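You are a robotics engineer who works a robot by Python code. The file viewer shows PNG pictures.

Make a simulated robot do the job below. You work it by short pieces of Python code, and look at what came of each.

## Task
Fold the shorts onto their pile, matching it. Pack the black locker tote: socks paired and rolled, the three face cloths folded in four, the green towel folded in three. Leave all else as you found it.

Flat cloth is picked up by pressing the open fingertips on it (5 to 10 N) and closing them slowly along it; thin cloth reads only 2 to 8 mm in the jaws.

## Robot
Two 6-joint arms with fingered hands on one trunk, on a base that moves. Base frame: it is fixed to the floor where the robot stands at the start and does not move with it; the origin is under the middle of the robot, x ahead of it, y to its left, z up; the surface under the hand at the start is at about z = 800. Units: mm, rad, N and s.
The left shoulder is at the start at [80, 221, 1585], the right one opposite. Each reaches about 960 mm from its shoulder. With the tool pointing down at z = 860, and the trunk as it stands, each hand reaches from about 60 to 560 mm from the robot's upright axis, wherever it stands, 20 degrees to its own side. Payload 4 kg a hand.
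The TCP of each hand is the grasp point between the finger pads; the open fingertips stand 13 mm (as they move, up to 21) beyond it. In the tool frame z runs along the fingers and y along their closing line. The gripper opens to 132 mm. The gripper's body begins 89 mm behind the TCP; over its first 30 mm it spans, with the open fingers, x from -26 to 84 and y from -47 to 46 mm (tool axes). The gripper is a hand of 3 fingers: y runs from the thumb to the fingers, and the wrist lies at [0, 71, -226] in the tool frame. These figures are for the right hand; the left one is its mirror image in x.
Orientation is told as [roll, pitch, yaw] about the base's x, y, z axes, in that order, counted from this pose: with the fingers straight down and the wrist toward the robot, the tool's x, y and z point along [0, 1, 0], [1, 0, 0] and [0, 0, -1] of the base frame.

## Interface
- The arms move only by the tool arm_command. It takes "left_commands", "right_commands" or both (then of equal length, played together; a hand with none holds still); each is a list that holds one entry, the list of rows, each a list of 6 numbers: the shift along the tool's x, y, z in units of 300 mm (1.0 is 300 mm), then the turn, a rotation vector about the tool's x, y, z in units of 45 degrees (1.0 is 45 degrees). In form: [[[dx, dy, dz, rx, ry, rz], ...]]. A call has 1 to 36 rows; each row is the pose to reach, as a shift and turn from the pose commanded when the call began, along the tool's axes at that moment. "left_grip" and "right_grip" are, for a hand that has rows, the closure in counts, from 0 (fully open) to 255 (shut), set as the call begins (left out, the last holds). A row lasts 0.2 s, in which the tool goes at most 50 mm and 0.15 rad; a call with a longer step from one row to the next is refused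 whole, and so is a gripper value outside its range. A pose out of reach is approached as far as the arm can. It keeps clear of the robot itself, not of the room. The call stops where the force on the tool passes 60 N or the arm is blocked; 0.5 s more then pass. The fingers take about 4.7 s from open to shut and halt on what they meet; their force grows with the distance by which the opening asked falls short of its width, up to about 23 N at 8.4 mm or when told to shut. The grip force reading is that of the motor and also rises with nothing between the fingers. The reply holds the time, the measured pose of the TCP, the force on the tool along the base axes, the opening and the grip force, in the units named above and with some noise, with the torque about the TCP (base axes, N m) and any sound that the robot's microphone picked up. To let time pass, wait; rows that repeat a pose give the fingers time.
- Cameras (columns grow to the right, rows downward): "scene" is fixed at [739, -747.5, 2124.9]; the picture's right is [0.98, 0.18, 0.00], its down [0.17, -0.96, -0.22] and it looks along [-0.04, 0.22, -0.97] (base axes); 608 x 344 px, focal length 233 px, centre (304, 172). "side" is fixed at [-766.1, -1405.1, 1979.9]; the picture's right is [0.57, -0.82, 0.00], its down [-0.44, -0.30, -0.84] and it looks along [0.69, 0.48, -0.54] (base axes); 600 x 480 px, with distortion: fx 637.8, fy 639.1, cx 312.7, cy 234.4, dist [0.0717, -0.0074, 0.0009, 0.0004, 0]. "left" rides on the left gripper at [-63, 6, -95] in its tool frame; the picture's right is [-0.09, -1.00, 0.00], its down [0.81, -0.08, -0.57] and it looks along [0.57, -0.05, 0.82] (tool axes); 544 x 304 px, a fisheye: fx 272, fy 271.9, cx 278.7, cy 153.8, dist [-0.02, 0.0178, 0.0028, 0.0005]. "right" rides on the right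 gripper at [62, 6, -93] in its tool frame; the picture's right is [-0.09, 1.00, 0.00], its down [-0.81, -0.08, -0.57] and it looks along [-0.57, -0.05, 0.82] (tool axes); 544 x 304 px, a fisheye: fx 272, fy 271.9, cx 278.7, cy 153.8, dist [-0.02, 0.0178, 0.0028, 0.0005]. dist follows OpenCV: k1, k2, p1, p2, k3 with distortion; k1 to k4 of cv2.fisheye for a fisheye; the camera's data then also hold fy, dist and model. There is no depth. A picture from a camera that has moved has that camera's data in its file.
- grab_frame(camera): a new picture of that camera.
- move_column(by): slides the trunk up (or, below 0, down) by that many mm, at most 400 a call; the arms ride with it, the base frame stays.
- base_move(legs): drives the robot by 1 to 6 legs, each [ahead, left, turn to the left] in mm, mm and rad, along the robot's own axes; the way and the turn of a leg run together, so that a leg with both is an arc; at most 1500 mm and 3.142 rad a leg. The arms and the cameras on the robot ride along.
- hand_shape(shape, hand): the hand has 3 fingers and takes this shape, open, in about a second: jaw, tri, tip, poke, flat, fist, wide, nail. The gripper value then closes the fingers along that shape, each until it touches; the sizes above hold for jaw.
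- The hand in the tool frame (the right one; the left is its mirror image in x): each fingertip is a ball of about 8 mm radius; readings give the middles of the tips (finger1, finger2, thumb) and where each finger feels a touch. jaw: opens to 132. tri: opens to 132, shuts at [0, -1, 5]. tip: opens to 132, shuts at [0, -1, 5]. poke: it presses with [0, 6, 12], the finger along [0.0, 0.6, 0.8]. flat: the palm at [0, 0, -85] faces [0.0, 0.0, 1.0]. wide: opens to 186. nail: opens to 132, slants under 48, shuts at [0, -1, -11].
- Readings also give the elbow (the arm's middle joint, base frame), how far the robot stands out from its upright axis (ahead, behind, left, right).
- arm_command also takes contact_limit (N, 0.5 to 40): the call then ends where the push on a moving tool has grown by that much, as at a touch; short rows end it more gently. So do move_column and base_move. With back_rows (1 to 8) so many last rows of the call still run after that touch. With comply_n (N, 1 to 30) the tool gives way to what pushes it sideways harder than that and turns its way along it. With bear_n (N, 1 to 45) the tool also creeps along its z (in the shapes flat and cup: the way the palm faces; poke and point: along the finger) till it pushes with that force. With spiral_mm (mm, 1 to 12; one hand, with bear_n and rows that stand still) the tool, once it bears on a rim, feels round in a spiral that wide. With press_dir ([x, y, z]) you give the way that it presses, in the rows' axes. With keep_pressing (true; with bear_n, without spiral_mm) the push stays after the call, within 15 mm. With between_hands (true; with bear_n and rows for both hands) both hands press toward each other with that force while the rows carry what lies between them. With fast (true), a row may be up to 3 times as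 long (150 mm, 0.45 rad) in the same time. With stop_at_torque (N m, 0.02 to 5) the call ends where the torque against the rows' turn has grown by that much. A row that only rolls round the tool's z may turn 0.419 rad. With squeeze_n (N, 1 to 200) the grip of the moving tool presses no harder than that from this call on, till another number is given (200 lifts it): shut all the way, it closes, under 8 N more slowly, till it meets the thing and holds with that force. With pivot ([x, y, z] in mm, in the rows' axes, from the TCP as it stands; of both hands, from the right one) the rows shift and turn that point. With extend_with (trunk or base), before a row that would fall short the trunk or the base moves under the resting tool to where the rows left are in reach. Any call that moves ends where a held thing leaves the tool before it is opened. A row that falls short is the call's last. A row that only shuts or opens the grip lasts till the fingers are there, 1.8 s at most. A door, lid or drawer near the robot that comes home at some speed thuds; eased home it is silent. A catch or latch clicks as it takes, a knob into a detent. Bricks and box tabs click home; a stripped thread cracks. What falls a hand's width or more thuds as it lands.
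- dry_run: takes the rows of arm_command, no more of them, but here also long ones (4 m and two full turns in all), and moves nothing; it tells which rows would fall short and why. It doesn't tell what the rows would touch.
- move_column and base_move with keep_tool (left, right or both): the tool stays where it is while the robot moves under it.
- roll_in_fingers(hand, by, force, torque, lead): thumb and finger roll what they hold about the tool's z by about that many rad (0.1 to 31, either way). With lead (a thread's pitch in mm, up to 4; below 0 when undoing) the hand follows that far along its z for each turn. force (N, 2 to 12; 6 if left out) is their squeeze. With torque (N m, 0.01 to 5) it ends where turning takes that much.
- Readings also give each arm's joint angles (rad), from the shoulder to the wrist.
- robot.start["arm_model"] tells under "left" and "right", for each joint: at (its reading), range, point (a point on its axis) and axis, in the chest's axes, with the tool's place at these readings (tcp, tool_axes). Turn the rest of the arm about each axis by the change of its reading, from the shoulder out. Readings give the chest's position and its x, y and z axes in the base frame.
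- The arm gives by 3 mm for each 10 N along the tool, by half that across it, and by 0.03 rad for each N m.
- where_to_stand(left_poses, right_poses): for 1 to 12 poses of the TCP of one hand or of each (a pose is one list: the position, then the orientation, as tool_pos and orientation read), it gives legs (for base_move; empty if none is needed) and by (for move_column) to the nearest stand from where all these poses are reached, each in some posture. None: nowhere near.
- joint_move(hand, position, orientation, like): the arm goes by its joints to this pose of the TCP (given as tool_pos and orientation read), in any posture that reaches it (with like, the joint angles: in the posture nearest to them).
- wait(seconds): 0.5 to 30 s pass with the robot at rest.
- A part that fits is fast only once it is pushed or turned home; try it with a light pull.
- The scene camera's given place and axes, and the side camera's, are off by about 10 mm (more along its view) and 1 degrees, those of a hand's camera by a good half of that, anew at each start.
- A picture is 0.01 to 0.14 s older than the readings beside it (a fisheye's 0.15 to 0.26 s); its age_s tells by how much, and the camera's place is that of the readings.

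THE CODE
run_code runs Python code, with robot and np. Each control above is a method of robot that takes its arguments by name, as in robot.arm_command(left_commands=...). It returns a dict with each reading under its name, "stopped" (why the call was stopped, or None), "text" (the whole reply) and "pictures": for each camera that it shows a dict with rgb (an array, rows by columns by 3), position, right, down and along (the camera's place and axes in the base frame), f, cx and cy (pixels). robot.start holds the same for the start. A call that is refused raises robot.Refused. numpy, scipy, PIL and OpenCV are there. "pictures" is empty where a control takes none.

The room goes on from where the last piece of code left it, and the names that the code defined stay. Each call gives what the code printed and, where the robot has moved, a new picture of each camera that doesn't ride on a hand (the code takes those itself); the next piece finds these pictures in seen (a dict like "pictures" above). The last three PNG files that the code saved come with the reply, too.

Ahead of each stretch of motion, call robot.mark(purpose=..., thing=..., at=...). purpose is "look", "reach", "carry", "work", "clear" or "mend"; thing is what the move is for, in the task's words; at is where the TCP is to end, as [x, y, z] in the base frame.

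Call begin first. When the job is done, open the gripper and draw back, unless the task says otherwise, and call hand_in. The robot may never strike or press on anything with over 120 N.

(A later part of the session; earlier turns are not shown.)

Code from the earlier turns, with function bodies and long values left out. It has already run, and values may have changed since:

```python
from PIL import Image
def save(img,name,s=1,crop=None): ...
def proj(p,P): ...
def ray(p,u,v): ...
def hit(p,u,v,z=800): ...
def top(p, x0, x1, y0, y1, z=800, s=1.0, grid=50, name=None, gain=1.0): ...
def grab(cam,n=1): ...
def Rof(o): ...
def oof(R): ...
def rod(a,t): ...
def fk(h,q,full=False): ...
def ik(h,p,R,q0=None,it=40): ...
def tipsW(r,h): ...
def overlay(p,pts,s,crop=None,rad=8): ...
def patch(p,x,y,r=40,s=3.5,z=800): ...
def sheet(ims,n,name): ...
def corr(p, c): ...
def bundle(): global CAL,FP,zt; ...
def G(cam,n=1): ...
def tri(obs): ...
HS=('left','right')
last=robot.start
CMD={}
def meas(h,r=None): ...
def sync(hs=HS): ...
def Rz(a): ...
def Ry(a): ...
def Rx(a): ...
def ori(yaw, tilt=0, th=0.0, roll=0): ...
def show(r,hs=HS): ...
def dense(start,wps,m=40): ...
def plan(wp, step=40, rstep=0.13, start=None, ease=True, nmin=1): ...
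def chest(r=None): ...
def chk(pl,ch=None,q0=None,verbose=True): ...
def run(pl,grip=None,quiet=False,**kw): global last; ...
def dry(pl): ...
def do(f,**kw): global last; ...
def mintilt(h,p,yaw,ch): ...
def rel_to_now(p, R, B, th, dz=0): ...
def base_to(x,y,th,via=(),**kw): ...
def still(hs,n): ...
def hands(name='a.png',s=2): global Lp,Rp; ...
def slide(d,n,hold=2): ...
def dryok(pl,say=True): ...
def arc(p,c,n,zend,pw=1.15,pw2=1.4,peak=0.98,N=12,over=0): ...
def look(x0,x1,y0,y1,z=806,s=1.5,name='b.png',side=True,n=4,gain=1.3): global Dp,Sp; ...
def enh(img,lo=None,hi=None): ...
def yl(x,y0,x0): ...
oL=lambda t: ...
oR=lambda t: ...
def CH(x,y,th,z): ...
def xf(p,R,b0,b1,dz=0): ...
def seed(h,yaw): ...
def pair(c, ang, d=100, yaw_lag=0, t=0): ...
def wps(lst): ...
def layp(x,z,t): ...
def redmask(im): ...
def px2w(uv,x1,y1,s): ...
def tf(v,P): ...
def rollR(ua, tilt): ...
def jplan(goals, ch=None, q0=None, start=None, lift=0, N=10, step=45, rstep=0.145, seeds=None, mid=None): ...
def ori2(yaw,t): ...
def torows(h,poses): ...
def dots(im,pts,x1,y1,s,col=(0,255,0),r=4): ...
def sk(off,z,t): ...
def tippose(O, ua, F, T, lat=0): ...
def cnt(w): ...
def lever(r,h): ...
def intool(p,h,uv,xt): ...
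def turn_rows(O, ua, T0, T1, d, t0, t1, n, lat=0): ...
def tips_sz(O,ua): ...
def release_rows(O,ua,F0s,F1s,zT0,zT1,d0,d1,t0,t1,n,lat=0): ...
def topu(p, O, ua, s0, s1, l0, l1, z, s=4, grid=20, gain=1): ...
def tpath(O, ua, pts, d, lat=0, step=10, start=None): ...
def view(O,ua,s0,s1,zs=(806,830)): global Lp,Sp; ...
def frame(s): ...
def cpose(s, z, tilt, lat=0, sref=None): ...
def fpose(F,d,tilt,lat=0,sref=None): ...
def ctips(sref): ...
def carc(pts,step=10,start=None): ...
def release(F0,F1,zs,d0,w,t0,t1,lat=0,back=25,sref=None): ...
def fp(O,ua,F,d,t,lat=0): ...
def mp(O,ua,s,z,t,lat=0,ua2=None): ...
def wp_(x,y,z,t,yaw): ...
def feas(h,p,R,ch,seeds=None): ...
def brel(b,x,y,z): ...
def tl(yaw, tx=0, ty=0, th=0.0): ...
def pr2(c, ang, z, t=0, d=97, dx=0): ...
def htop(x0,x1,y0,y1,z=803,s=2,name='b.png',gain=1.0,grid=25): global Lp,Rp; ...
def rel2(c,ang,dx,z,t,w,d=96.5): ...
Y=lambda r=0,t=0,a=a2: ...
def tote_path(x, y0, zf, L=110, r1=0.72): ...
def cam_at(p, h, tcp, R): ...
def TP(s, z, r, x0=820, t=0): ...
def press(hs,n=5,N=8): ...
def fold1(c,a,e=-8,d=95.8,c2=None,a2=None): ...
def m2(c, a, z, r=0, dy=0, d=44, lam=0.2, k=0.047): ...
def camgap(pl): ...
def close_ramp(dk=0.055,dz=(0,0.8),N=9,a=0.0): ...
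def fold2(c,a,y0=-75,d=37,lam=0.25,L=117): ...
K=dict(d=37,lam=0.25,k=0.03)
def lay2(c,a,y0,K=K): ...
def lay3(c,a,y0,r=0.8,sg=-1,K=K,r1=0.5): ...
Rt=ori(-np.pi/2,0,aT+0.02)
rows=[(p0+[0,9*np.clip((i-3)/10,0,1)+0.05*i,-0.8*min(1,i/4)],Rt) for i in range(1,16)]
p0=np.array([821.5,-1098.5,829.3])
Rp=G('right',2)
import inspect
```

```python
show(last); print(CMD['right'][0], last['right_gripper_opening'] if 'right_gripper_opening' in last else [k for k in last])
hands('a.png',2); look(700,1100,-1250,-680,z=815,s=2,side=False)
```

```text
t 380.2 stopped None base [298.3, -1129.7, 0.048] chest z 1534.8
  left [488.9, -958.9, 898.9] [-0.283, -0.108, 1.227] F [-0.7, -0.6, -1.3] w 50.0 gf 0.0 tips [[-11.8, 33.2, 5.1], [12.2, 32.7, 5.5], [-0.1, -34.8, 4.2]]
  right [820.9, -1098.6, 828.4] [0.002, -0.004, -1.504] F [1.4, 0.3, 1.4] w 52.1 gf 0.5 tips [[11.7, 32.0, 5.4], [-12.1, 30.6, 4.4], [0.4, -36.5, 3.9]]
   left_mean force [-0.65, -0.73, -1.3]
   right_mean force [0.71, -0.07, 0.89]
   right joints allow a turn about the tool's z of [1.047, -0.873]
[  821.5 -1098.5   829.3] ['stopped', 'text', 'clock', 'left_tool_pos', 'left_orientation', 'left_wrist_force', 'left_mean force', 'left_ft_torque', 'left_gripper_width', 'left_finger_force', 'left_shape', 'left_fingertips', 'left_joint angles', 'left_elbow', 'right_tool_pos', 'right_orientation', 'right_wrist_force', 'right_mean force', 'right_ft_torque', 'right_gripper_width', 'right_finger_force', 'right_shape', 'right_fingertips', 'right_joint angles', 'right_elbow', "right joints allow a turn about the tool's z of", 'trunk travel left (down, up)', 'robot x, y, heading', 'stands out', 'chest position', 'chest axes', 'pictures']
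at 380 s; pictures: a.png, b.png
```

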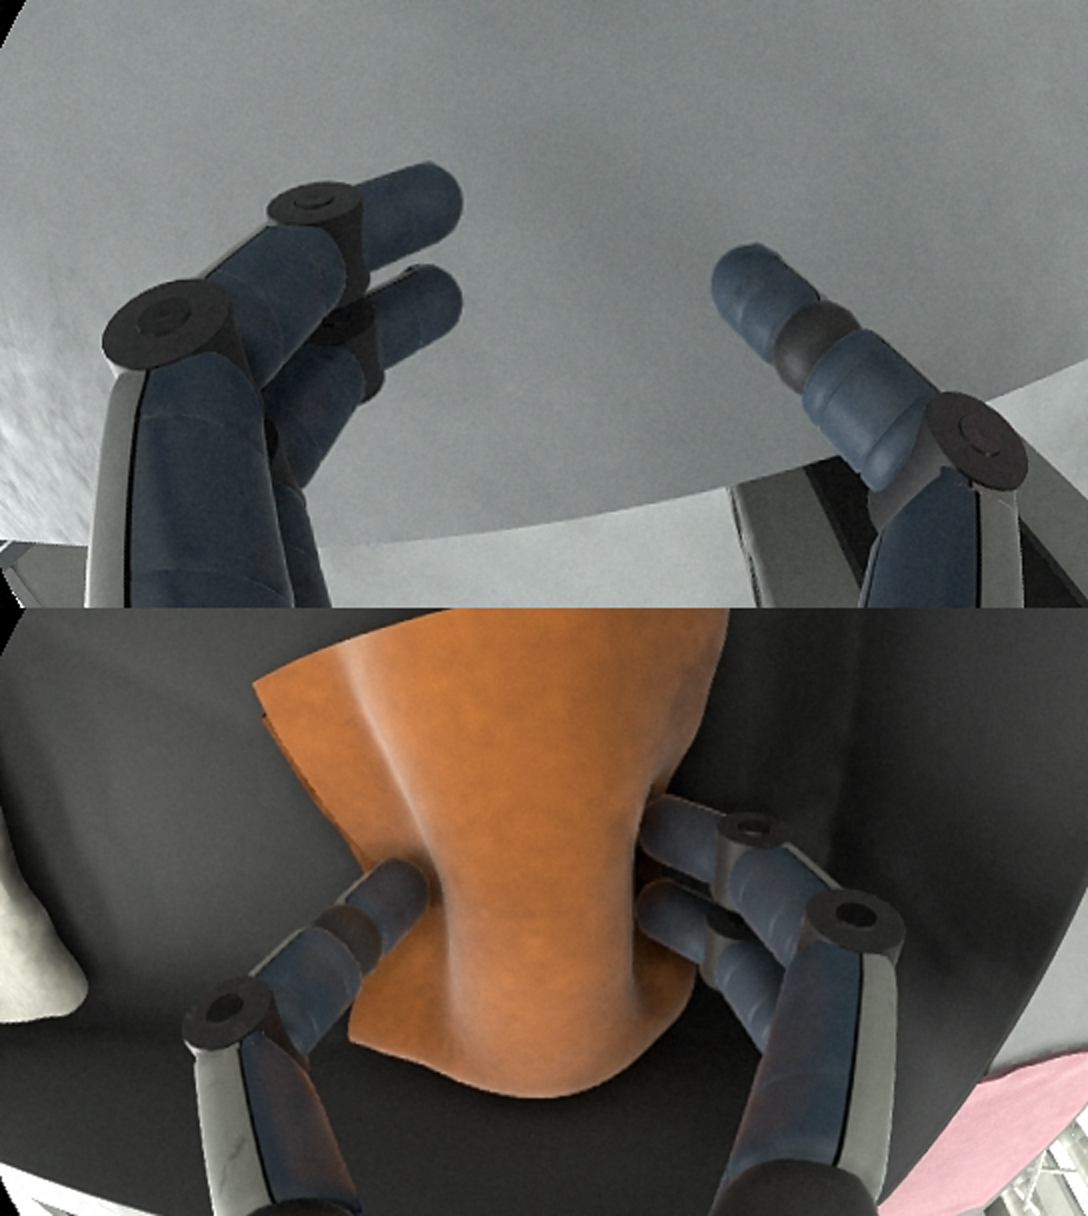

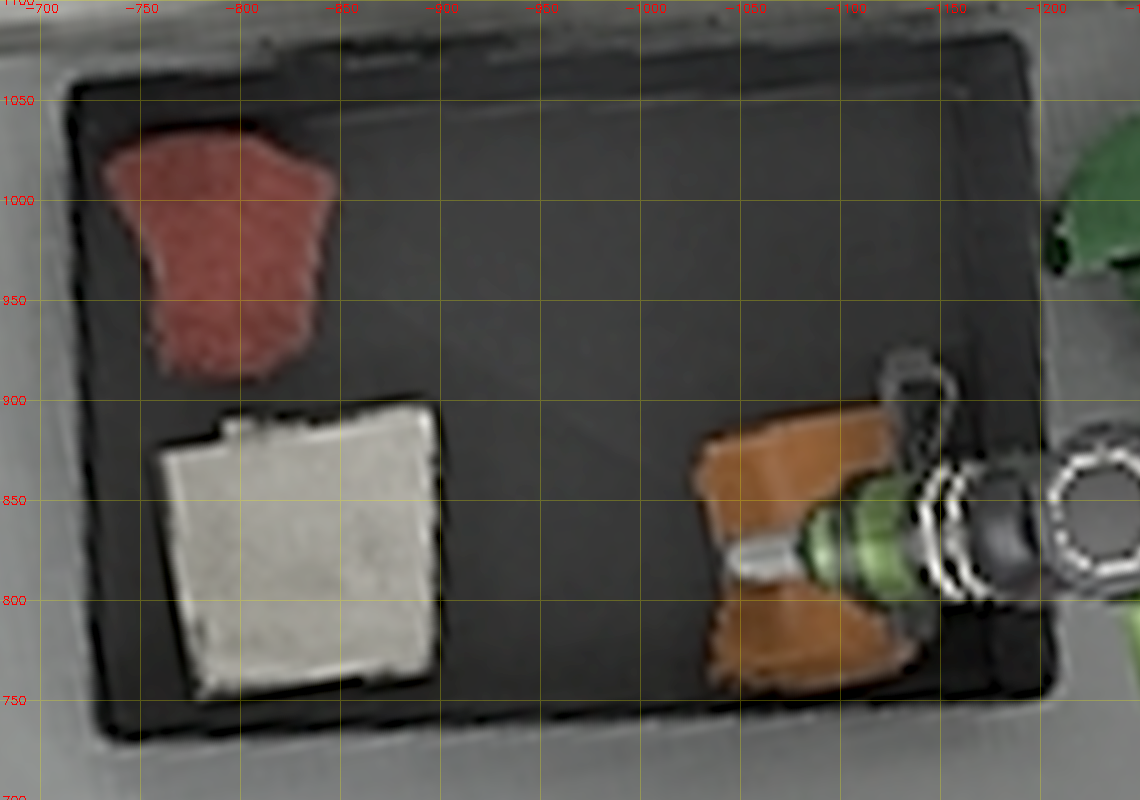

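```python
robot.mark(purpose='clear',thing='orange face cloth',at=[821,-1098,829])
p,R=CMD['right']
run({'right':[(p-[0,0,0.3*min(i+1,3)],R) for i in range(12)]},grip={'right':cnt(78)})
hands('a.png',2)
```

```text
t 383.3 stopped None base [298.3, -1129.7, 0.048] chest z 1534.8
  right [820.7, -1098.8, 828.4] [0.002, -0.004, -1.504] F [1.2, 0.5, 1.4] w 64.2 gf 0.7 tips [[12.3, 37.9, 5.5], [-11.9, 38.8, 4.6], [0.4, -42.0, 3.8]]
   left_mean force [-0.66, -0.76, -1.27]
   right_mean force [0.9, 0.27, 1.26]
   right joints allow a turn about the tool's z of [1.047, -0.873]
at 383 s; pictures: scene, side, a.png
```

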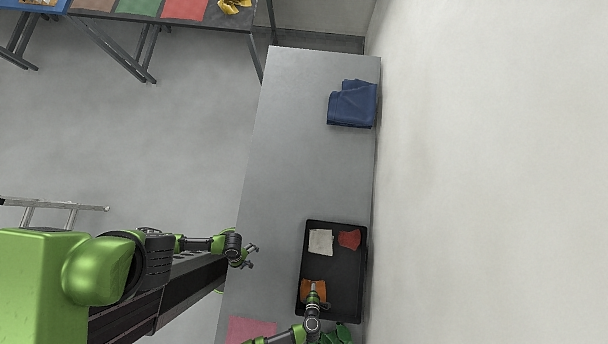

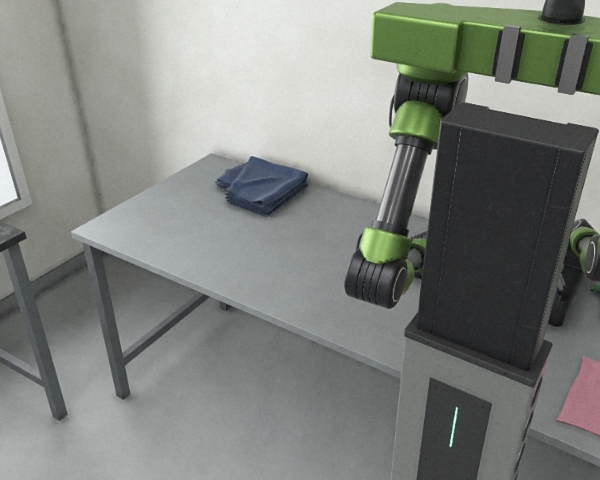

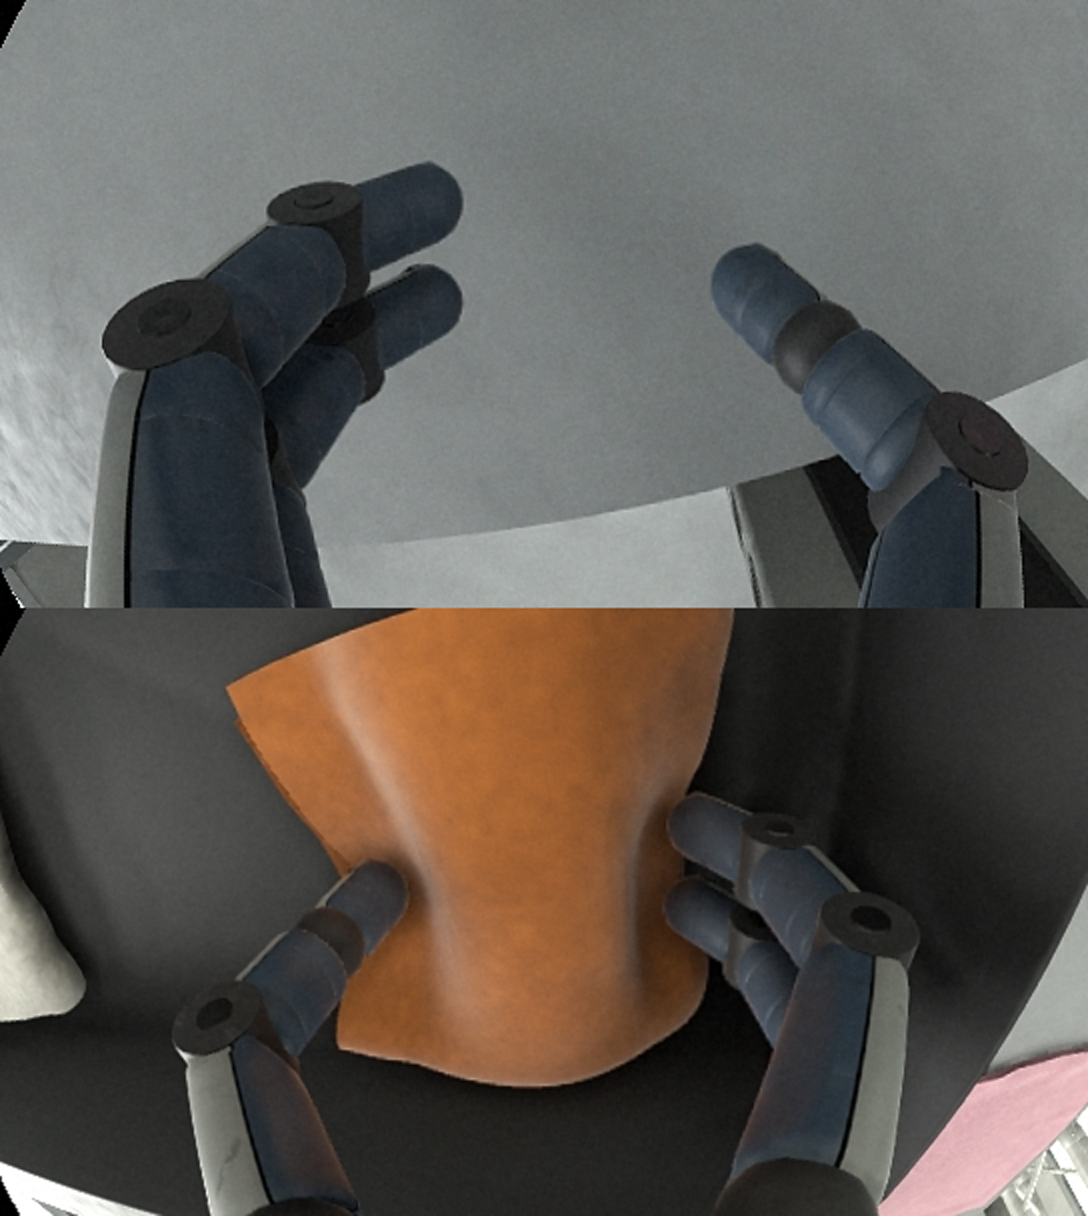

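```python
p,R=CMD['right']
run({'right':[(p-[0,0,0.2*min(i+1,3)],R) for i in range(16)]},grip={'right':cnt(84)})
hands('a.png',2)
```

```text
t 387.3 stopped None base [298.3, -1129.7, 0.048] chest z 1534.8
  right [821.3, -1098.5, 827.6] [0.002, -0.002, -1.505] F [0.8, 0.3, 2.0] w 64.1 gf 0.3 tips [[12.1, 39.3, 5.4], [-11.9, 38.8, 4.6], [0.4, -42.0, 3.8]]
   left_mean force [-0.68, -0.74, -1.26]
   right_mean force [0.99, 0.46, 2.16]
   right joints allow a turn about the tool's z of [1.047, -0.873]
at 387 s; pictures: scene, side, a.png
```

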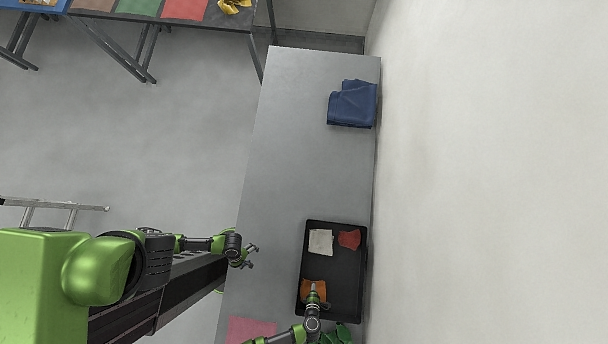

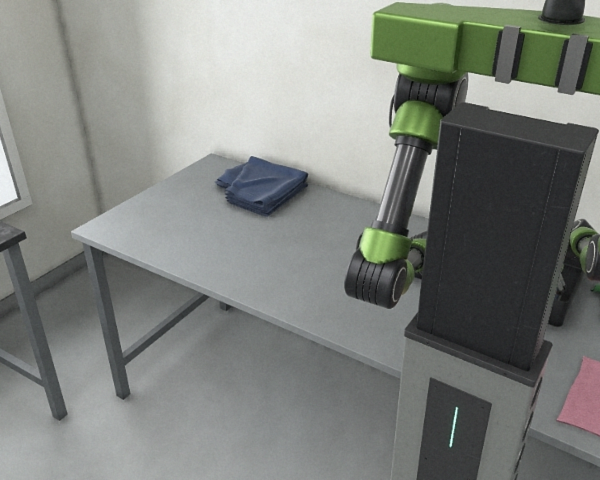

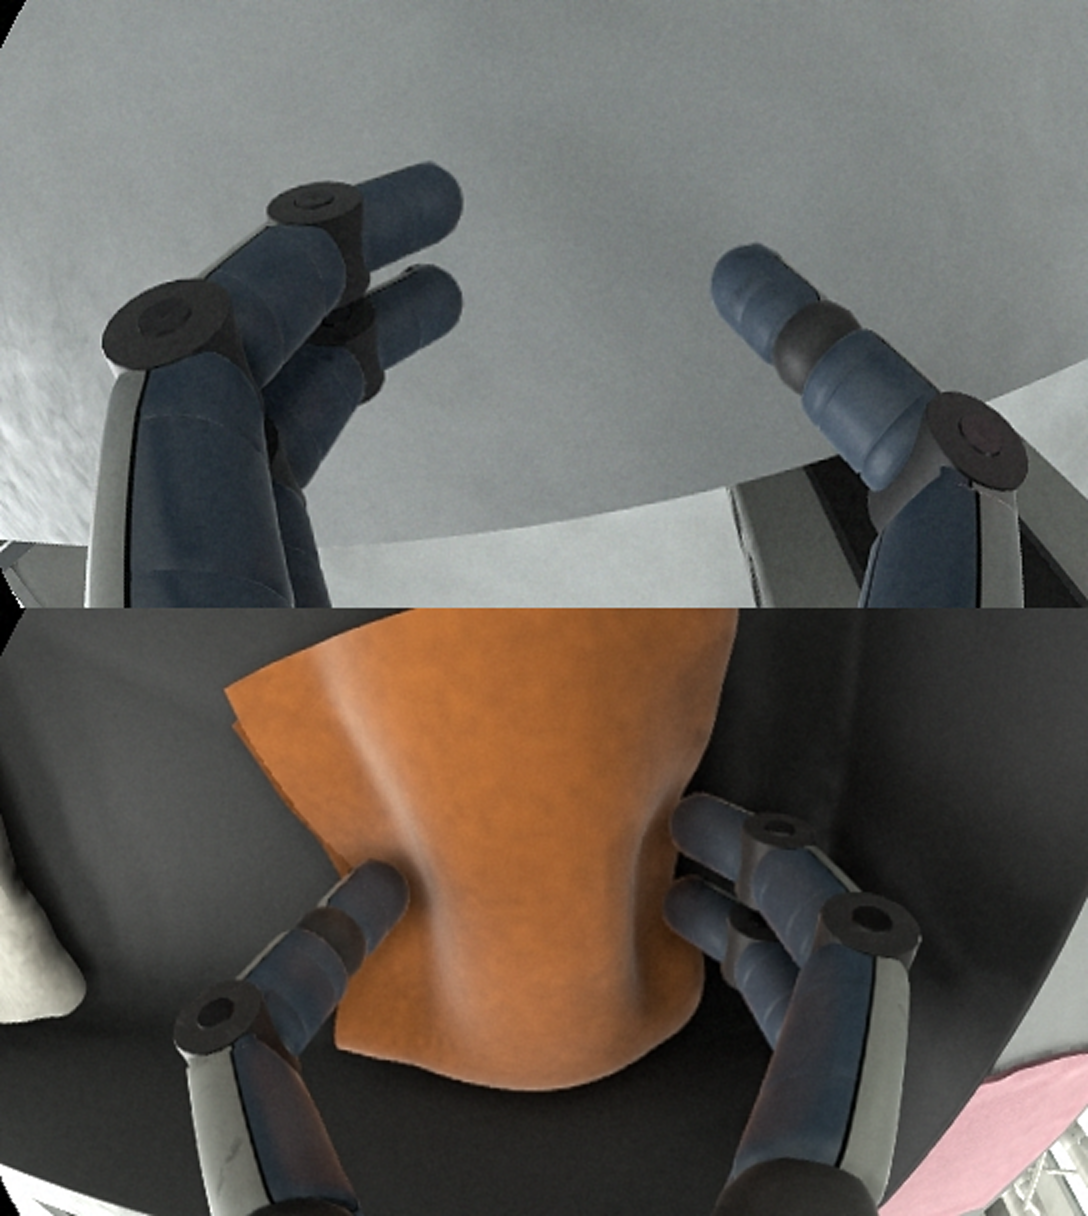

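```python
print(last['text'])
Rp=G('right',3)
Image.fromarray(np.hstack([top(Rp,740,920,-1200,-1000,z=z,s=3,grid=25) for z in (817,835)])).save('b.png')
```

```text
clock: 387.3
left_tool_pos: [488.8, -958.8, 898.9]
left_orientation: [-0.283, -0.108, 1.227]
left_wrist_force: [-0.6, -0.8, -1.1]
left_mean force: [-0.68, -0.74, -1.26]
left_ft_torque: [0.12, -0.17, 0.0]
left_gripper_width: 50.0
left_finger_force: 0.1
left_shape: jaw
left_fingertips: [[-11.8, 33.2, 5.1], [12.2, 32.7, 5.5], [-0.1, -34.8, 4.2]]
left_joint angles: [0.087, -0.787, 0.0, 2.108, 0.644, -1.44, 0.846]
left_elbow: [125.0, -938.0, 1243.0]
right_tool_pos: [821.3, -1098.5, 827.6]
right_orientation: [0.002, -0.002, -1.505]
right_wrist_force: [0.8, 0.3, 2.0]
right_mean force: [0.99, 0.46, 2.16]
right_ft_torque: [0.11, 0.13, 0.03]
right_gripper_width: 64.1
right_finger_force: 0.3
right_shape: jaw
right_fingertips: [[12.1, 39.3, 5.4], [-11.9, 38.8, 4.6], [0.4, -42.0, 3.8]]
right_joint angles: [-0.333, 0.34, 0.0, 0.922, 0.738, -1.133, 1.604]
right_elbow: [533.0, -1286.0, 1194.0]
right joints allow a turn about the tool's z of: [1.047, -0.873]
trunk travel left (down, up): [-787.0, 53.0]
robot x, y, heading: [298.3, -1129.7, 0.048]
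stands out: [620.0, 290.0, 300.0, 310.0]
chest position: [294.4, -1129.0, 1534.8]
chest axes: [[0.9988, 0.0493, -0.0009], [-0.0493, 0.9988, -0.0004], [0.0009, 0.0004, 1.0]]
at 387 s; pictures: b.png
```

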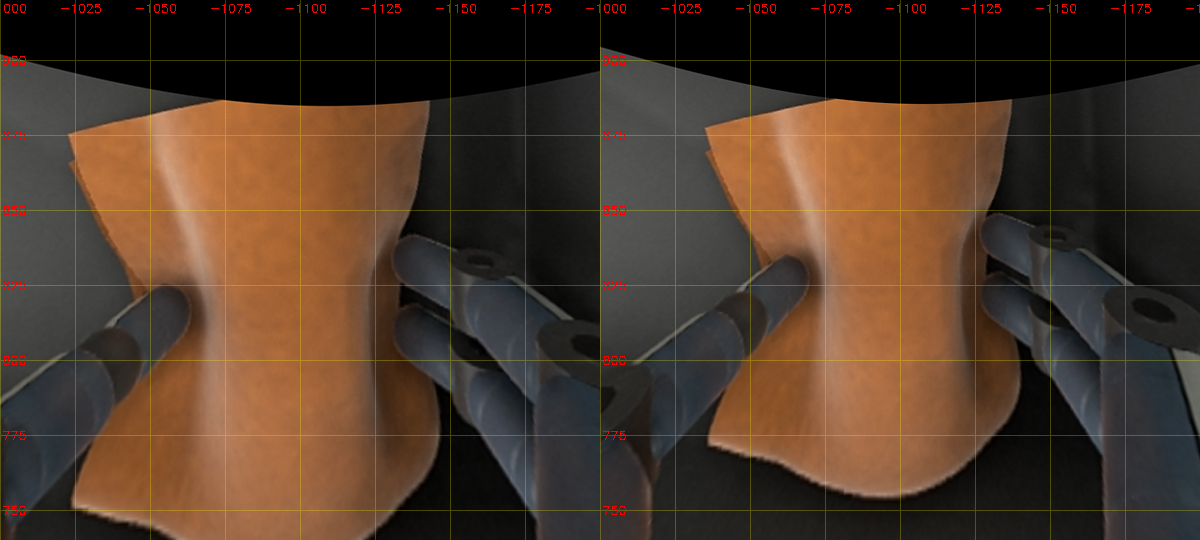

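```python
robot.mark(purpose='clear',thing='orange face cloth',at=[818,-1094,880])
p,R=CMD['right']
pl=plan({'right':[(np.array([821,-1098,845.]),R),(np.array([818,-1094,880.]),R)]},step=14); chk(pl)
run(pl,grip={'right':cnt(64)})
Rp=G('right',3); Sp=G('scene',4)
save(Rp['rgb'],'a.png',2)
Image.fromarray(np.hstack([top(p_,730,930,-1200,-1000,z=818,s=3,grid=25) for p_ in (Rp,Sp)])).save('b.png')
```

```text
right n 5 maxerr [0. 0.] bad [] margins [1.53 1.44 0.9  2.13 0.74 1.26] maxdq 0.07 wrist xmax 826.0 elbow zmin 1186.0 min|q5| 1.15
t 388.8 stopped None base [298.3, -1129.7, 0.048] chest z 1534.8
  right [817.2, -1094.2, 878.5] [0.002, -0.005, -1.504] F [1.0, 0.1, -0.3] w 63.8 gf 0.0 tips [[12.1, 39.3, 5.4], [-11.9, 39.3, 4.7], [-0.3, -40.5, 4.2]]
   right joints allow a turn about the tool's z of [0.873, -5.061]
at 389 s; pictures: scene, side, a.png, b.png
```

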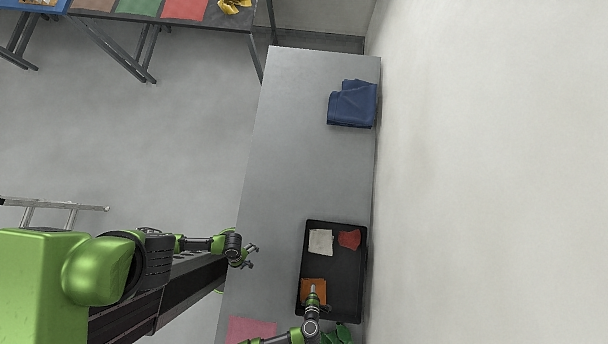

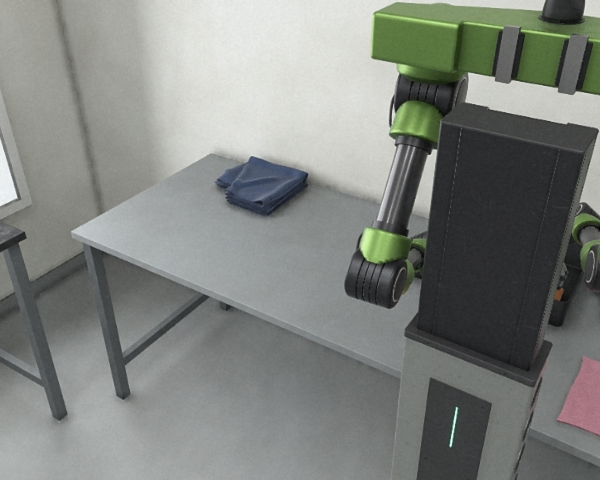

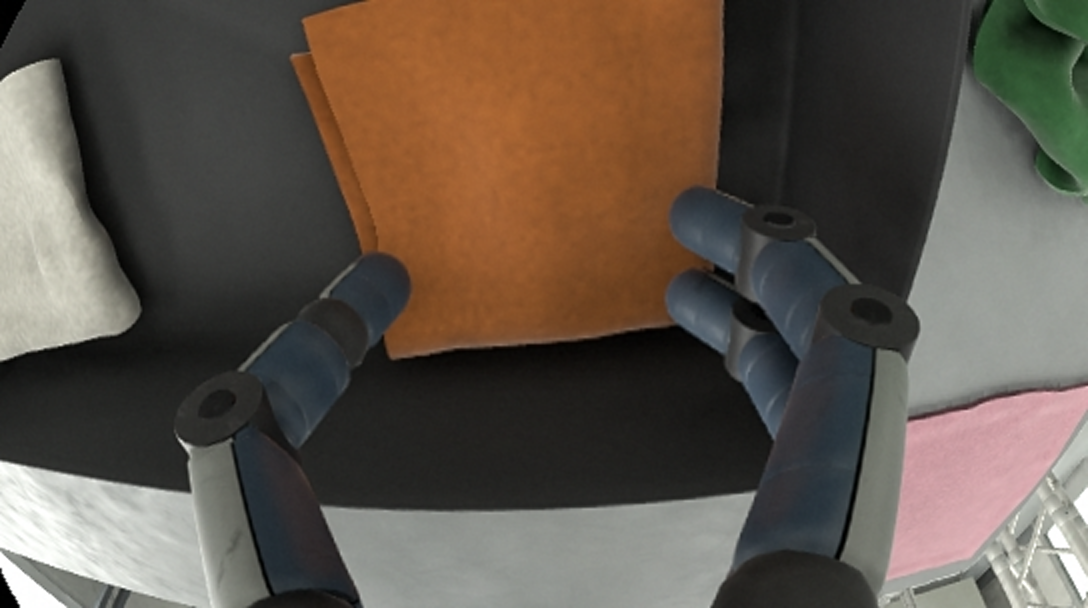

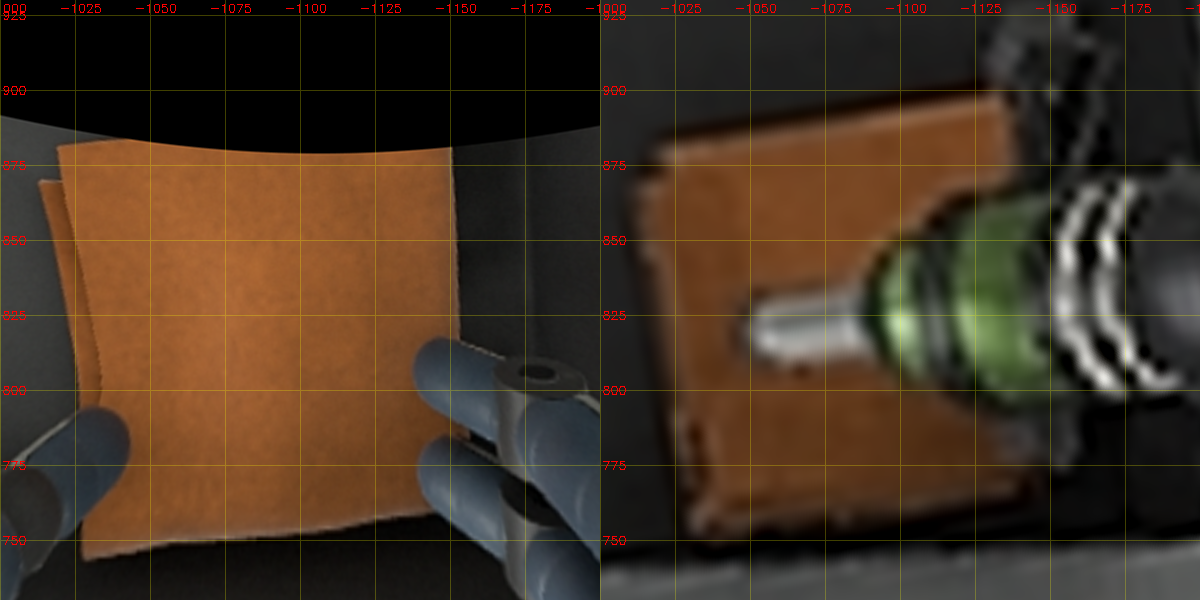

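```python
Sp=G('scene',6); Dp=G('side',6)
Image.fromarray(np.hstack([top(p_,380,740,-1580,-1200,z=803,s=1.5,grid=25) for p_ in (Rp,Sp,Dp)])).save('b.png')
cp=np.array([548,-1395.]); ap=0.05
for z,t in ((872,0.26),(821,0),(816,0)):
    P=pr2(cp,ap,z,t)
    for h in HS: print(z,h,feas(h,*P[h],chest()))
```

```text
872 left ((0.0, -0.34, 4), array([-1.16304579,  0.16846785,  1.32579424,  0.40367984, -1.67060289,  1.16861837]))
872 right ((0.0, -0.19, 4), array([ 0.72663336, -0.38288415,  1.87277621, -0.29568964, -1.81754693, -0.75247407]))
821 left ((0.0, -0.37, 4), array([-1.04377504,  0.31809133,  0.9293129 ,  0.59178855, -1.63513443,  0.96450078]))
821 right ((0.0, -0.08, 4), array([ 0.58323944, -0.21679595,  1.55801581, -0.38811214, -1.92775817, -0.61032078]))
816 left ((0.0, -0.39, 4), array([-1.04378597,  0.32687677,  0.90006324,  0.59115088, -1.61813892,  0.95308255]))
816 right ((0.0, -0.09, 4), array([ 0.58324411, -0.21217568,  1.53855341, -0.38607013, -1.91401092, -0.60436416]))
at 389 s; pictures: b.png
```

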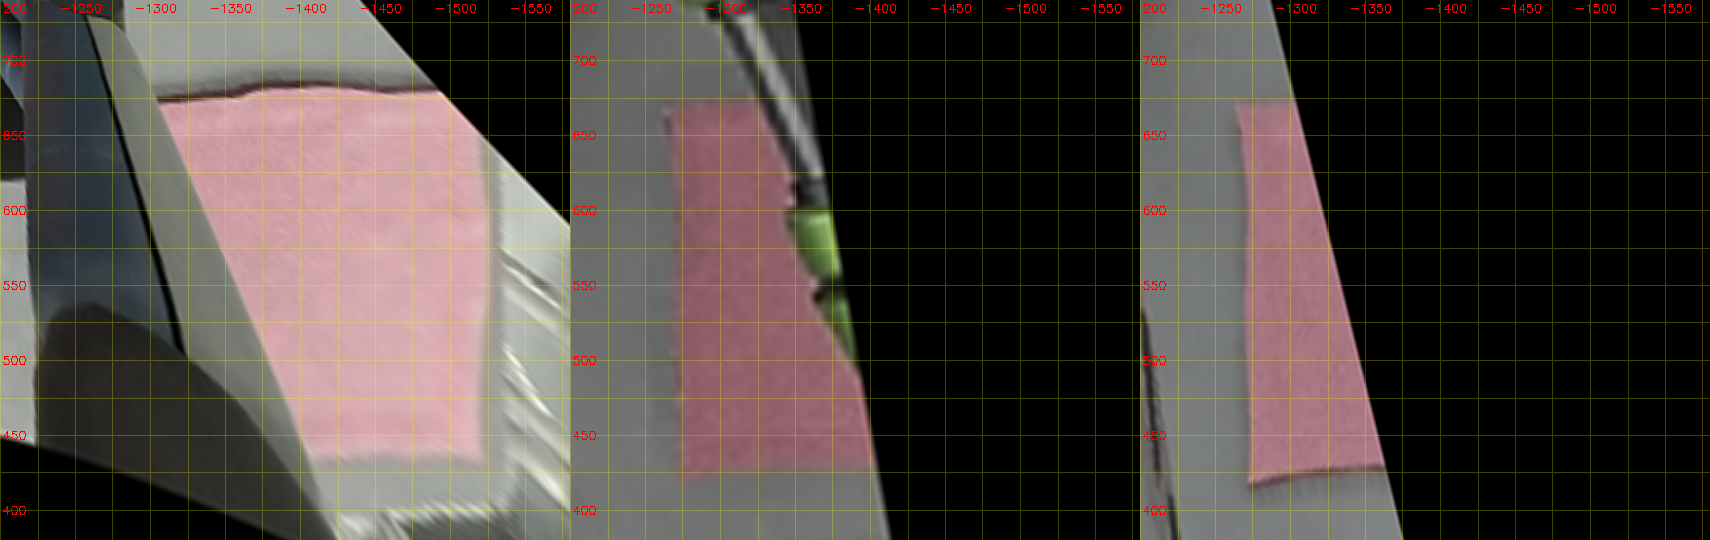

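```python
cp=np.array([552,-1397.]); ap=0.04
H=pr2(cp,ap,872,0.26)
Rr=CMD['right'][1]
w1={'left':(np.array([505,-1040,899.]),ori(0.85,0.3,0.05)),'right':(np.array([808,-1098,925.]),ori(-np.pi/2,0.08,0.067))}
w2={'left':(np.array([530,-1160,895.]),ori(0.45,0.3,0.05)),'right':(np.array([700,-1270,930.]),ori(-0.8,0.25,0.05))}
plA=plan(wps([w1,w2,H]),step=42); r=chk(plA); print(dryok(plA))
def fold1w(c,a,e=-8,d=95.8,c2=None,a2=None):
    c2=c if c2 is None else c2; a2=a if a2 is None else a2
    return [pr2(c,a,850,0.18,d=d,dx=10),pr2((c+c2)/2,(a+a2)/2,897,0.4,d=d,dx=50),pr2(c2,a2,926,0.52,d=d,dx=e+118),pr2(c2,a2,912,0.55,d=d,dx=e+112),pr2(c2,a2,866,0.65,d=d,dx=e+60),pr2(c2,a2,826,0.72,d=d,dx=e+10),pr2(c2,a2,821,0.72,d=d,dx=e)]
allw=[w1,w2,H,pr2(cp,ap,821,0),pr2(cp,ap,816,0)]+fold1w(cp,ap)
pl=plan(wps(allw),step=42); chk(pl); print(dryok(wps(allw)))
c2_=cp+[58,0]
mid={'left':(np.array([505,-1397+72,885.]),ori(0.85,0.38,0.04)),'right':(np.array([615,-1397-83,885.]),ori(-0.85,0.12,0.04))}
allw2=allw+[pr2(cp,ap,883,0.42),mid,m2(c2_,ap,862,d=58,lam=.235,k=.054),m2(c2_,ap,826,d=39,lam=.235,k=.054),m2(c2_,ap,934,0.82,dy=130,**K)]
pl=plan(wps(allw2),step=42); chk(pl); print(dryok(wps(allw2)))
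```

```text
left n 17 maxerr [0. 0.] bad [] margins [0.71 0.39 0.46 2.23 0.33 1.6 ] maxdq 0.31 wrist xmax 558.0 elbow zmin 1158.0 min|q5| 1.31
right n 17 maxerr [14.54  0.06] bad [10, 11, 12, 13] margins [1.14 0.78 0.63 2.18 0.   1.19] maxdq 0.25 wrist xmax 819.0 elbow zmin 1158.0 min|q5| 1.29
arms apart min 150 at 16
right hand would fall short: row 12, 13, 14, 15 (row 12: joint 5 at its end (1 is at the shoulder); short by 40.0 mm and 0.122 rad; another posture of the arm reaches the last pose; with extend_with the robot looks for a place from which the rows are in reach)
False
left n 28 maxerr [0.02 0.  ] bad [] margins [0.45 0.39 0.46 2.23 0.29 1.59] maxdq 0.32 wrist xmax 611.0 elbow zmin 1158.0 min|q5| 1.28
right n 28 maxerr [15.19  0.06] bad [10, 11, 12, 13] margins [0.68 0.66 0.62 2.18 0.   1.2 ] maxdq 0.26 wrist xmax 819.0 elbow zmin 1158.0 min|q5| 1.22
arms apart min 107 at 27
right hand would fall short: row 3, 10, 11, 12 (row 3: joint 5 at its end (1 is at the shoulder); short by 182.0 mm and 0.541 rad; another posture of the arm reaches the last pose; with extend_with the robot looks for a place from which the rows are in reach)
False
left n 51 maxerr [0.02 0.  ] bad [] margins [0.48 0.39 0.46 2.23 0.29 0.21] maxdq 0.32 wrist xmax 607.0 elbow zmin 1158.0 min|q5| 0.59
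right n 51 maxerr [33.33  0.14] bad [10, 11, 12, 13, 33, 34, 35, 36, 37, 38, 39, 47, 48, 49, 50] margins [0.73 0.66 0.62 1.53 0.   1.2 ] maxdq 0.26 wrist xmax 819.0 elbow zmin 1158.0 min|q5| 1.24
arms apart min 25 at 49
left hand would fall short: row 15 (row 15: the arm would meet the other arm; short by 30.0 mm and 0.244 rad; no clear posture reaches the last pose from here; it does with the base 100.0 mm ahead and 0.0 to the left; it does with the tool turned by [0.017, -0.349, -0.401] rad about the base axes; with extend_with the robot looks for a place from which the rows are in reach)
right hand would fall short: row 3, 10, 11, 12, 13, 14, 15, 17 (row 3: joint 5 at its end (1 is at the shoulder); short by 182.0 mm and 0.541 rad; the last pose is in reach with the trunk moved by -400.0 mm; with extend_with the robot looks for a place from which the rows are in reach)
False
at 389 s; pictures: scene, side
```

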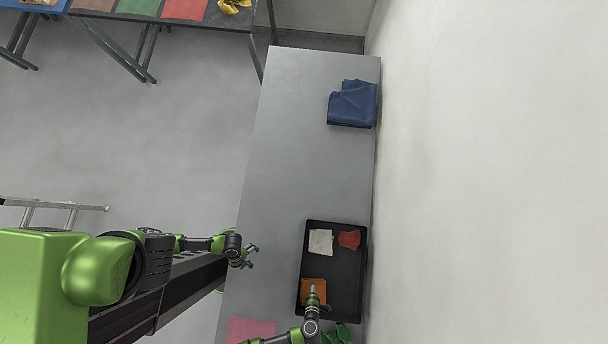

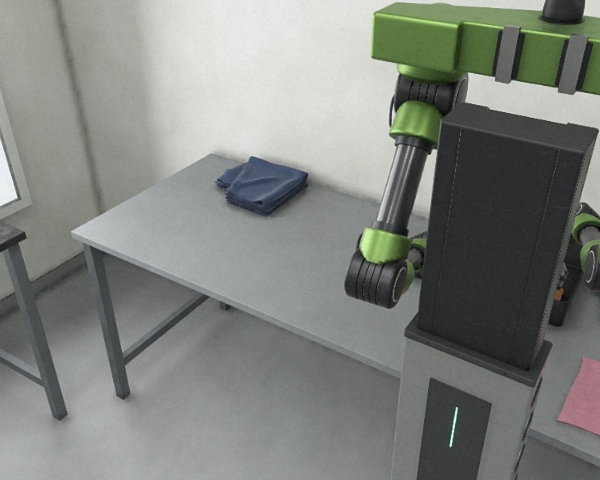

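```python
w1={'left':(np.array([500,-1010,899.]),ori(1.0,0.3,0.05)),'right':(np.array([812,-1100,928.]),ori(-np.pi/2,0.08,0.067))}
best=None
for t2,yw,x2,y2 in [(0.45,-0.8,720,-1270),(0.5,-0.9,730,-1260),(0.45,-1.0,720,-1270),(0.55,-0.7,720,-1280)]:
    w2={'left':(np.array([525,-1130,895.]),ori(0.55,0.3,0.05)),'right':(np.array([x2,y2,925.]),ori(yw,t2,0.05))}
    w3={'left':(np.array([543,-1240,885.]),ori(0.18,0.28,0.05)),'right':(np.array([605,-1430,892.]),ori(-0.25,0.42,0.05))}
    H=pr2(cp,ap,872,0.3)
    plA=plan(wps([w1,w2,w3,H]),step=42); r=chk(plA); print(dryok(plA))
cq=np.array([548,-1115.])
allw=[w1,w2,w3,H,pr2(cp,ap,821,0),pr2(cp,ap,816,0),pr2(cp*.8+cq*.2,ap,836,0.1,dx=2),pr2(cp*.2+cq*.8,ap,846,0.16,dx=8)]+fold1w(cq,0.047)[1:]
pl=plan(wps(allw),step=42); chk(pl); print(dryok(wps(allw)))
```

```text
left n 17 maxerr [0.01 0.  ] bad [] margins [0.69 0.38 0.46 2.23 0.35 1.59] maxdq 0.37 wrist xmax 549.0 elbow zmin 1158.0 min|q5| 1.28
right n 17 maxerr [0.02 0.  ] bad [] margins [1.11 0.73 0.61 2.18 0.14 1.19] maxdq 0.23 wrist xmax 817.0 elbow zmin 1158.0 min|q5| 1.3
arms apart min 146 at 16
right hand would fall short: row 14, 15 (row 14: the arm would meet the robot's body; short by 29.0 mm and 0.105 rad; another posture of the arm reaches the last pose; with extend_with the robot looks for a place from which the rows are in reach)
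False
left n 17 maxerr [0.01 0.  ] bad [] margins [0.69 0.38 0.46 2.23 0.35 1.59] maxdq 0.37 wrist xmax 549.0 elbow zmin 1158.0 min|q5| 1.28
right n 17 maxerr [0.02 0.  ] bad [] margins [1.11 0.73 0.61 2.18 0.15 1.19] maxdq 0.23 wrist xmax 817.0 elbow zmin 1159.0 min|q5| 1.3
arms apart min 146 at 16
right hand would fall short: row 13, 14, 15 (row 13: the arm would meet the robot's body; short by 7.0 mm and 0.017 rad; another posture of the arm reaches the last pose; with extend_with the robot looks for a place from which the rows are in reach)
False
left n 17 maxerr [0.01 0.  ] bad [] margins [0.69 0.38 0.46 2.23 0.35 1.59] maxdq 0.37 wrist xmax 549.0 elbow zmin 1158.0 min|q5| 1.28
right n 17 maxerr [0.02 0.  ] bad [] margins [1.11 0.73 0.61 2.18 0.14 1.19] maxdq 0.22 wrist xmax 817.0 elbow zmin 1158.0 min|q5| 1.3
arms apart min 146 at 16
right hand would fall short: row 14, 15 (row 14: the arm would meet the robot's body; short by 24.0 mm and 0.122 rad; another posture of the arm reaches the last pose; with extend_with the robot looks for a place from which the rows are in reach)
False
left n 17 maxerr [0.02 0.  ] bad [] margins [0.69 0.39 0.46 2.23 0.35 1.59] maxdq 0.39 wrist xmax 549.0 elbow zmin 1158.0 min|q5| 1.28
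right n 17 maxerr [0.02 0.  ] bad [] margins [1.11 0.73 0.6  2.19 0.17 1.19] maxdq 0.23 wrist xmax 817.0 elbow zmin 1158.0 min|q5| 1.31
arms apart min 146 at 16
right hand would fall short: row 13, 14, 15, 16 (row 13: the arm would meet the robot's body; short by 30.0 mm and 0.07 rad; another posture of the arm reaches the last pose; with extend_with the robot looks for a place from which the rows are in reach)
False
left n 33 maxerr [0.02 0.  ] bad [] margins [0.71 0.39 0.46 2.23 0.16 1.59] maxdq 0.39 wrist xmax 619.0 elbow zmin 1158.0 min|q5| 1.2
right n 33 maxerr [0.02 0.  ] bad [] margins [0.82 0.61 0.6  2.19 0.06 1.19] maxdq 0.23 wrist xmax 817.0 elbow zmin 1158.0 min|q5| 1.2
arms apart min 151 at 16
right hand would fall short: row 3, 4 (row 3: the arm would meet the robot's body; short by 75.0 mm and 0.192 rad; another posture of the arm reaches the last pose; with extend_with the robot looks for a place from which the rows are in reach)
False
at 389 s; pictures: scene, side
```

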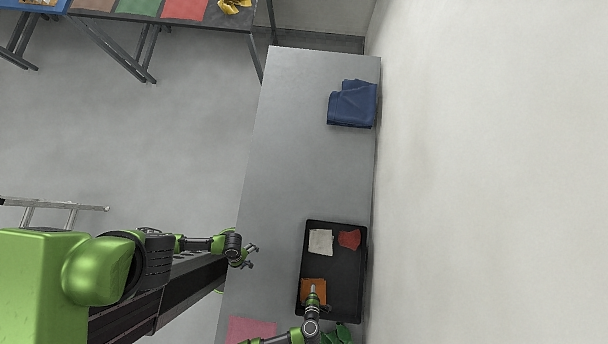

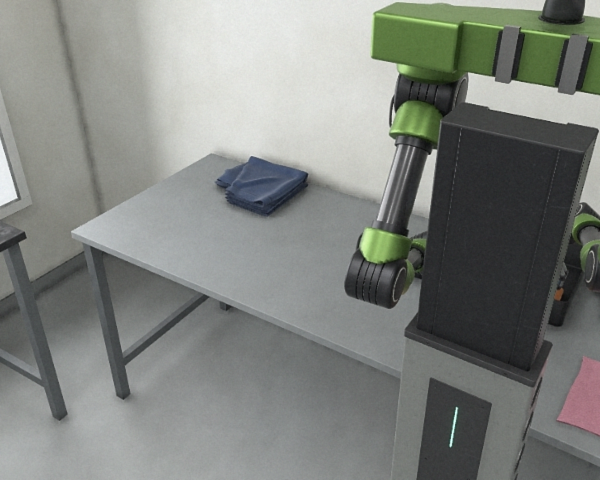

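```python
Rup=(np.array([812,-1100,928.]),ori(-np.pi/2,0.08,0.067))
L1=(np.array([505,-1040,897.]),ori(0.85,0.3,0.05)); L2=(np.array([535,-1200,885.]),ori(0.25,0.24,0.05)); L3=pr2(cp,ap,866,0.18)['left']
for Rw in [Rup,(np.array([790,-1180,935.]),ori(-1.3,0.2,0.067)),(np.array([740,-1290,925.]),ori(-0.9,0.42,0.05))]:
    Rm=((Rup[0]+Rw[0])/2,Rup[1])
    W={'left':[L1,L2,L3,pr2(cp,ap,816,0)['left']],'right':[Rup,Rw,Rw,Rw]}
    pl=plan(W,step=42); chk(pl); print(dryok(pl))
```

```text
left n 13 maxerr [0.02 0.  ] bad [] margins [0.75 0.39 0.46 2.23 0.31 1.64] maxdq 0.31 wrist xmax 619.0 elbow zmin 1158.0 min|q5| 1.3
right n 13 maxerr [0. 0.] bad [] margins [1.52 1.34 1.14 2.18 0.66 1.19] maxdq 0.12 wrist xmax 818.0 elbow zmin 1174.0 min|q5| 1.3
arms apart min 58 at 9
left hand would fall short: row 9, 10, 11, 12, 13 (row 9: the arm would meet the other arm; short by 30.0 mm and 0.07 rad; the last pose is in reach with the trunk moved by 50.0 mm; with extend_with the robot looks for a place from which the rows are in reach)
False
left n 13 maxerr [0.02 0.  ] bad [] margins [0.75 0.39 0.46 2.23 0.31 1.64] maxdq 0.31 wrist xmax 619.0 elbow zmin 1158.0 min|q5| 1.3
right n 13 maxerr [0. 0.] bad [] margins [1.52 1.2  0.94 2.18 0.45 1.19] maxdq 0.12 wrist xmax 819.0 elbow zmin 1162.0 min|q5| 1.29
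arms apart min 60 at 9
left hand would fall short: row 10, 11, 12, 13 (row 10: the arm would meet the other arm; short by 38.0 mm and 0.087 rad; the last pose is in reach with the trunk moved by 50.0 mm; with extend_with the robot looks for a place from which the rows are in reach)
False
left n 14 maxerr [0.02 0.  ] bad [] margins [0.75 0.39 0.46 2.23 0.31 1.64] maxdq 0.32 wrist xmax 619.0 elbow zmin 1158.0 min|q5| 1.31
right n 14 maxerr [0.03 0.  ] bad [] margins [1.52 0.96 0.73 2.18 0.29 1.2 ] maxdq 0.2 wrist xmax 819.0 elbow zmin 1158.0 min|q5| 1.29
arms apart min 72 at 11
left hand would fall short: row 12, 14 (row 12: the arm would meet the other arm; short by 22.0 mm and 0.07 rad; the last pose is in reach with the trunk moved by 50.0 mm; with extend_with the robot looks for a place from which the rows are in reach)
False
at 389 s; pictures: scene, side
```

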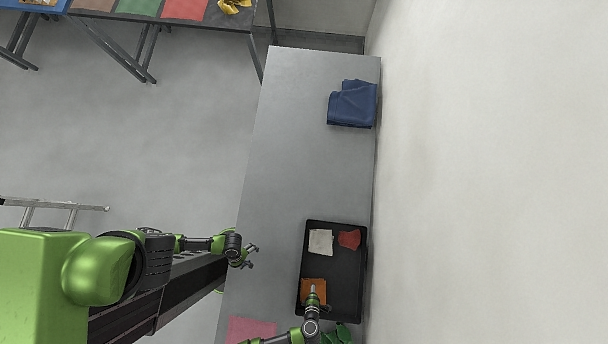

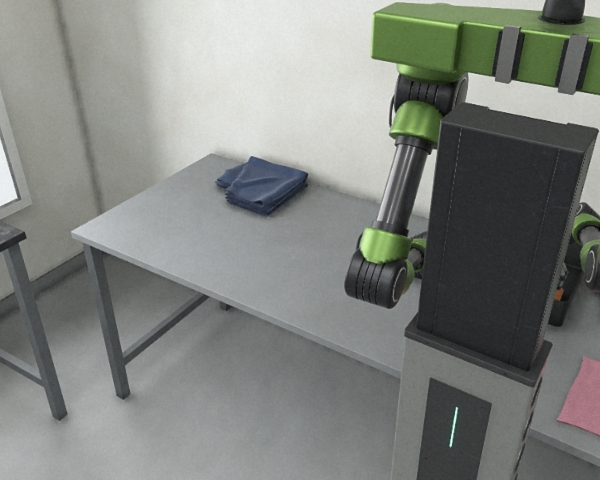

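```python
cq=np.array([548,-1125.])
for (x3,y3,z3,yw3,t3),(zH,tH,dxH) in [((660,-1430,885,-0.3,0.36),(858,0.2,25)),((650,-1420,880,-0.3,0.32),(850,0.16,15)),((640,-1410,875,-0.35,0.3),(845,0.12,10))]:
    w1={'left':(np.array([497,-1000,899.]),ori(1.05,0.3,0.05)),'right':(np.array([812,-1100,926.]),ori(-np.pi/2,0.08,0.067))}
    w2={'left':(np.array([520,-1095,893.]),ori(0.65,0.3,0.05)),'right':(np.array([740,-1280,920.]),ori(-0.9,0.38,0.05))}
    w3={'left':(np.array([545,-1215,878.]),ori(0.22,0.26,0.05)),'right':(np.array([x3,y3,z3*1.]),ori(yw3,t3,0.05))}
    H=pr2(cp,ap,zH,tH,dx=dxH)
    plA=plan(wps([w1,w2,w3,H,pr2(cp,ap,821,0)]),step=42); r=chk(plA); print(dryok(plA))
allw=[w1,w2,w3,H,pr2(cp,ap,821,0),pr2(cp,ap,816,0)]
carry=plan(wps([pr2(cp*.9+cq*.1,ap,828,0.06,dx=2),pr2(cp*.5+cq*.5,ap,838,0.12,dx=8),pr2(cp*.1+cq*.9,ap,856,0.2,dx=14)]+fold1w(cq,0.047)[1:]),step=30,start=allw[-1])
pl=wps(allw); pl={h:pl[h]+carry[h] for h in HS}; print(len(pl['left'])); print(dryok(pl))
```

```text
left n 17 maxerr [0.02 0.  ] bad [] margins [0.79 0.38 0.46 2.22 0.34 1.62] maxdq 0.36 wrist xmax 619.0 elbow zmin 1158.0 min|q5| 1.27
right n 17 maxerr [0.03 0.  ] bad [] margins [1.24 0.87 0.74 2.19 0.07 1.21] maxdq 0.23 wrist xmax 817.0 elbow zmin 1159.0 min|q5| 1.31
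arms apart min 161 at 14
True
left n 17 maxerr [0.02 0.  ] bad [] margins [0.79 0.38 0.46 2.22 0.35 1.62] maxdq 0.36 wrist xmax 619.0 elbow zmin 1158.0 min|q5| 1.27
right n 17 maxerr [0.02 0.  ] bad [] margins [1.23 0.87 0.74 2.19 0.06 1.21] maxdq 0.22 wrist xmax 817.0 elbow zmin 1159.0 min|q5| 1.31
arms apart min 163 at 14
True
left n 17 maxerr [0.02 0.  ] bad [] margins [0.79 0.38 0.46 2.22 0.35 1.62] maxdq 0.36 wrist xmax 619.0 elbow zmin 1158.0 min|q5| 1.27
right n 17 maxerr [0.03 0.  ] bad [] margins [1.24 0.87 0.74 2.19 0.05 1.21] maxdq 0.21 wrist xmax 817.0 elbow zmin 1158.0 min|q5| 1.3
arms apart min 165 at 15
True
26
True
at 389 s; pictures: scene, side
```

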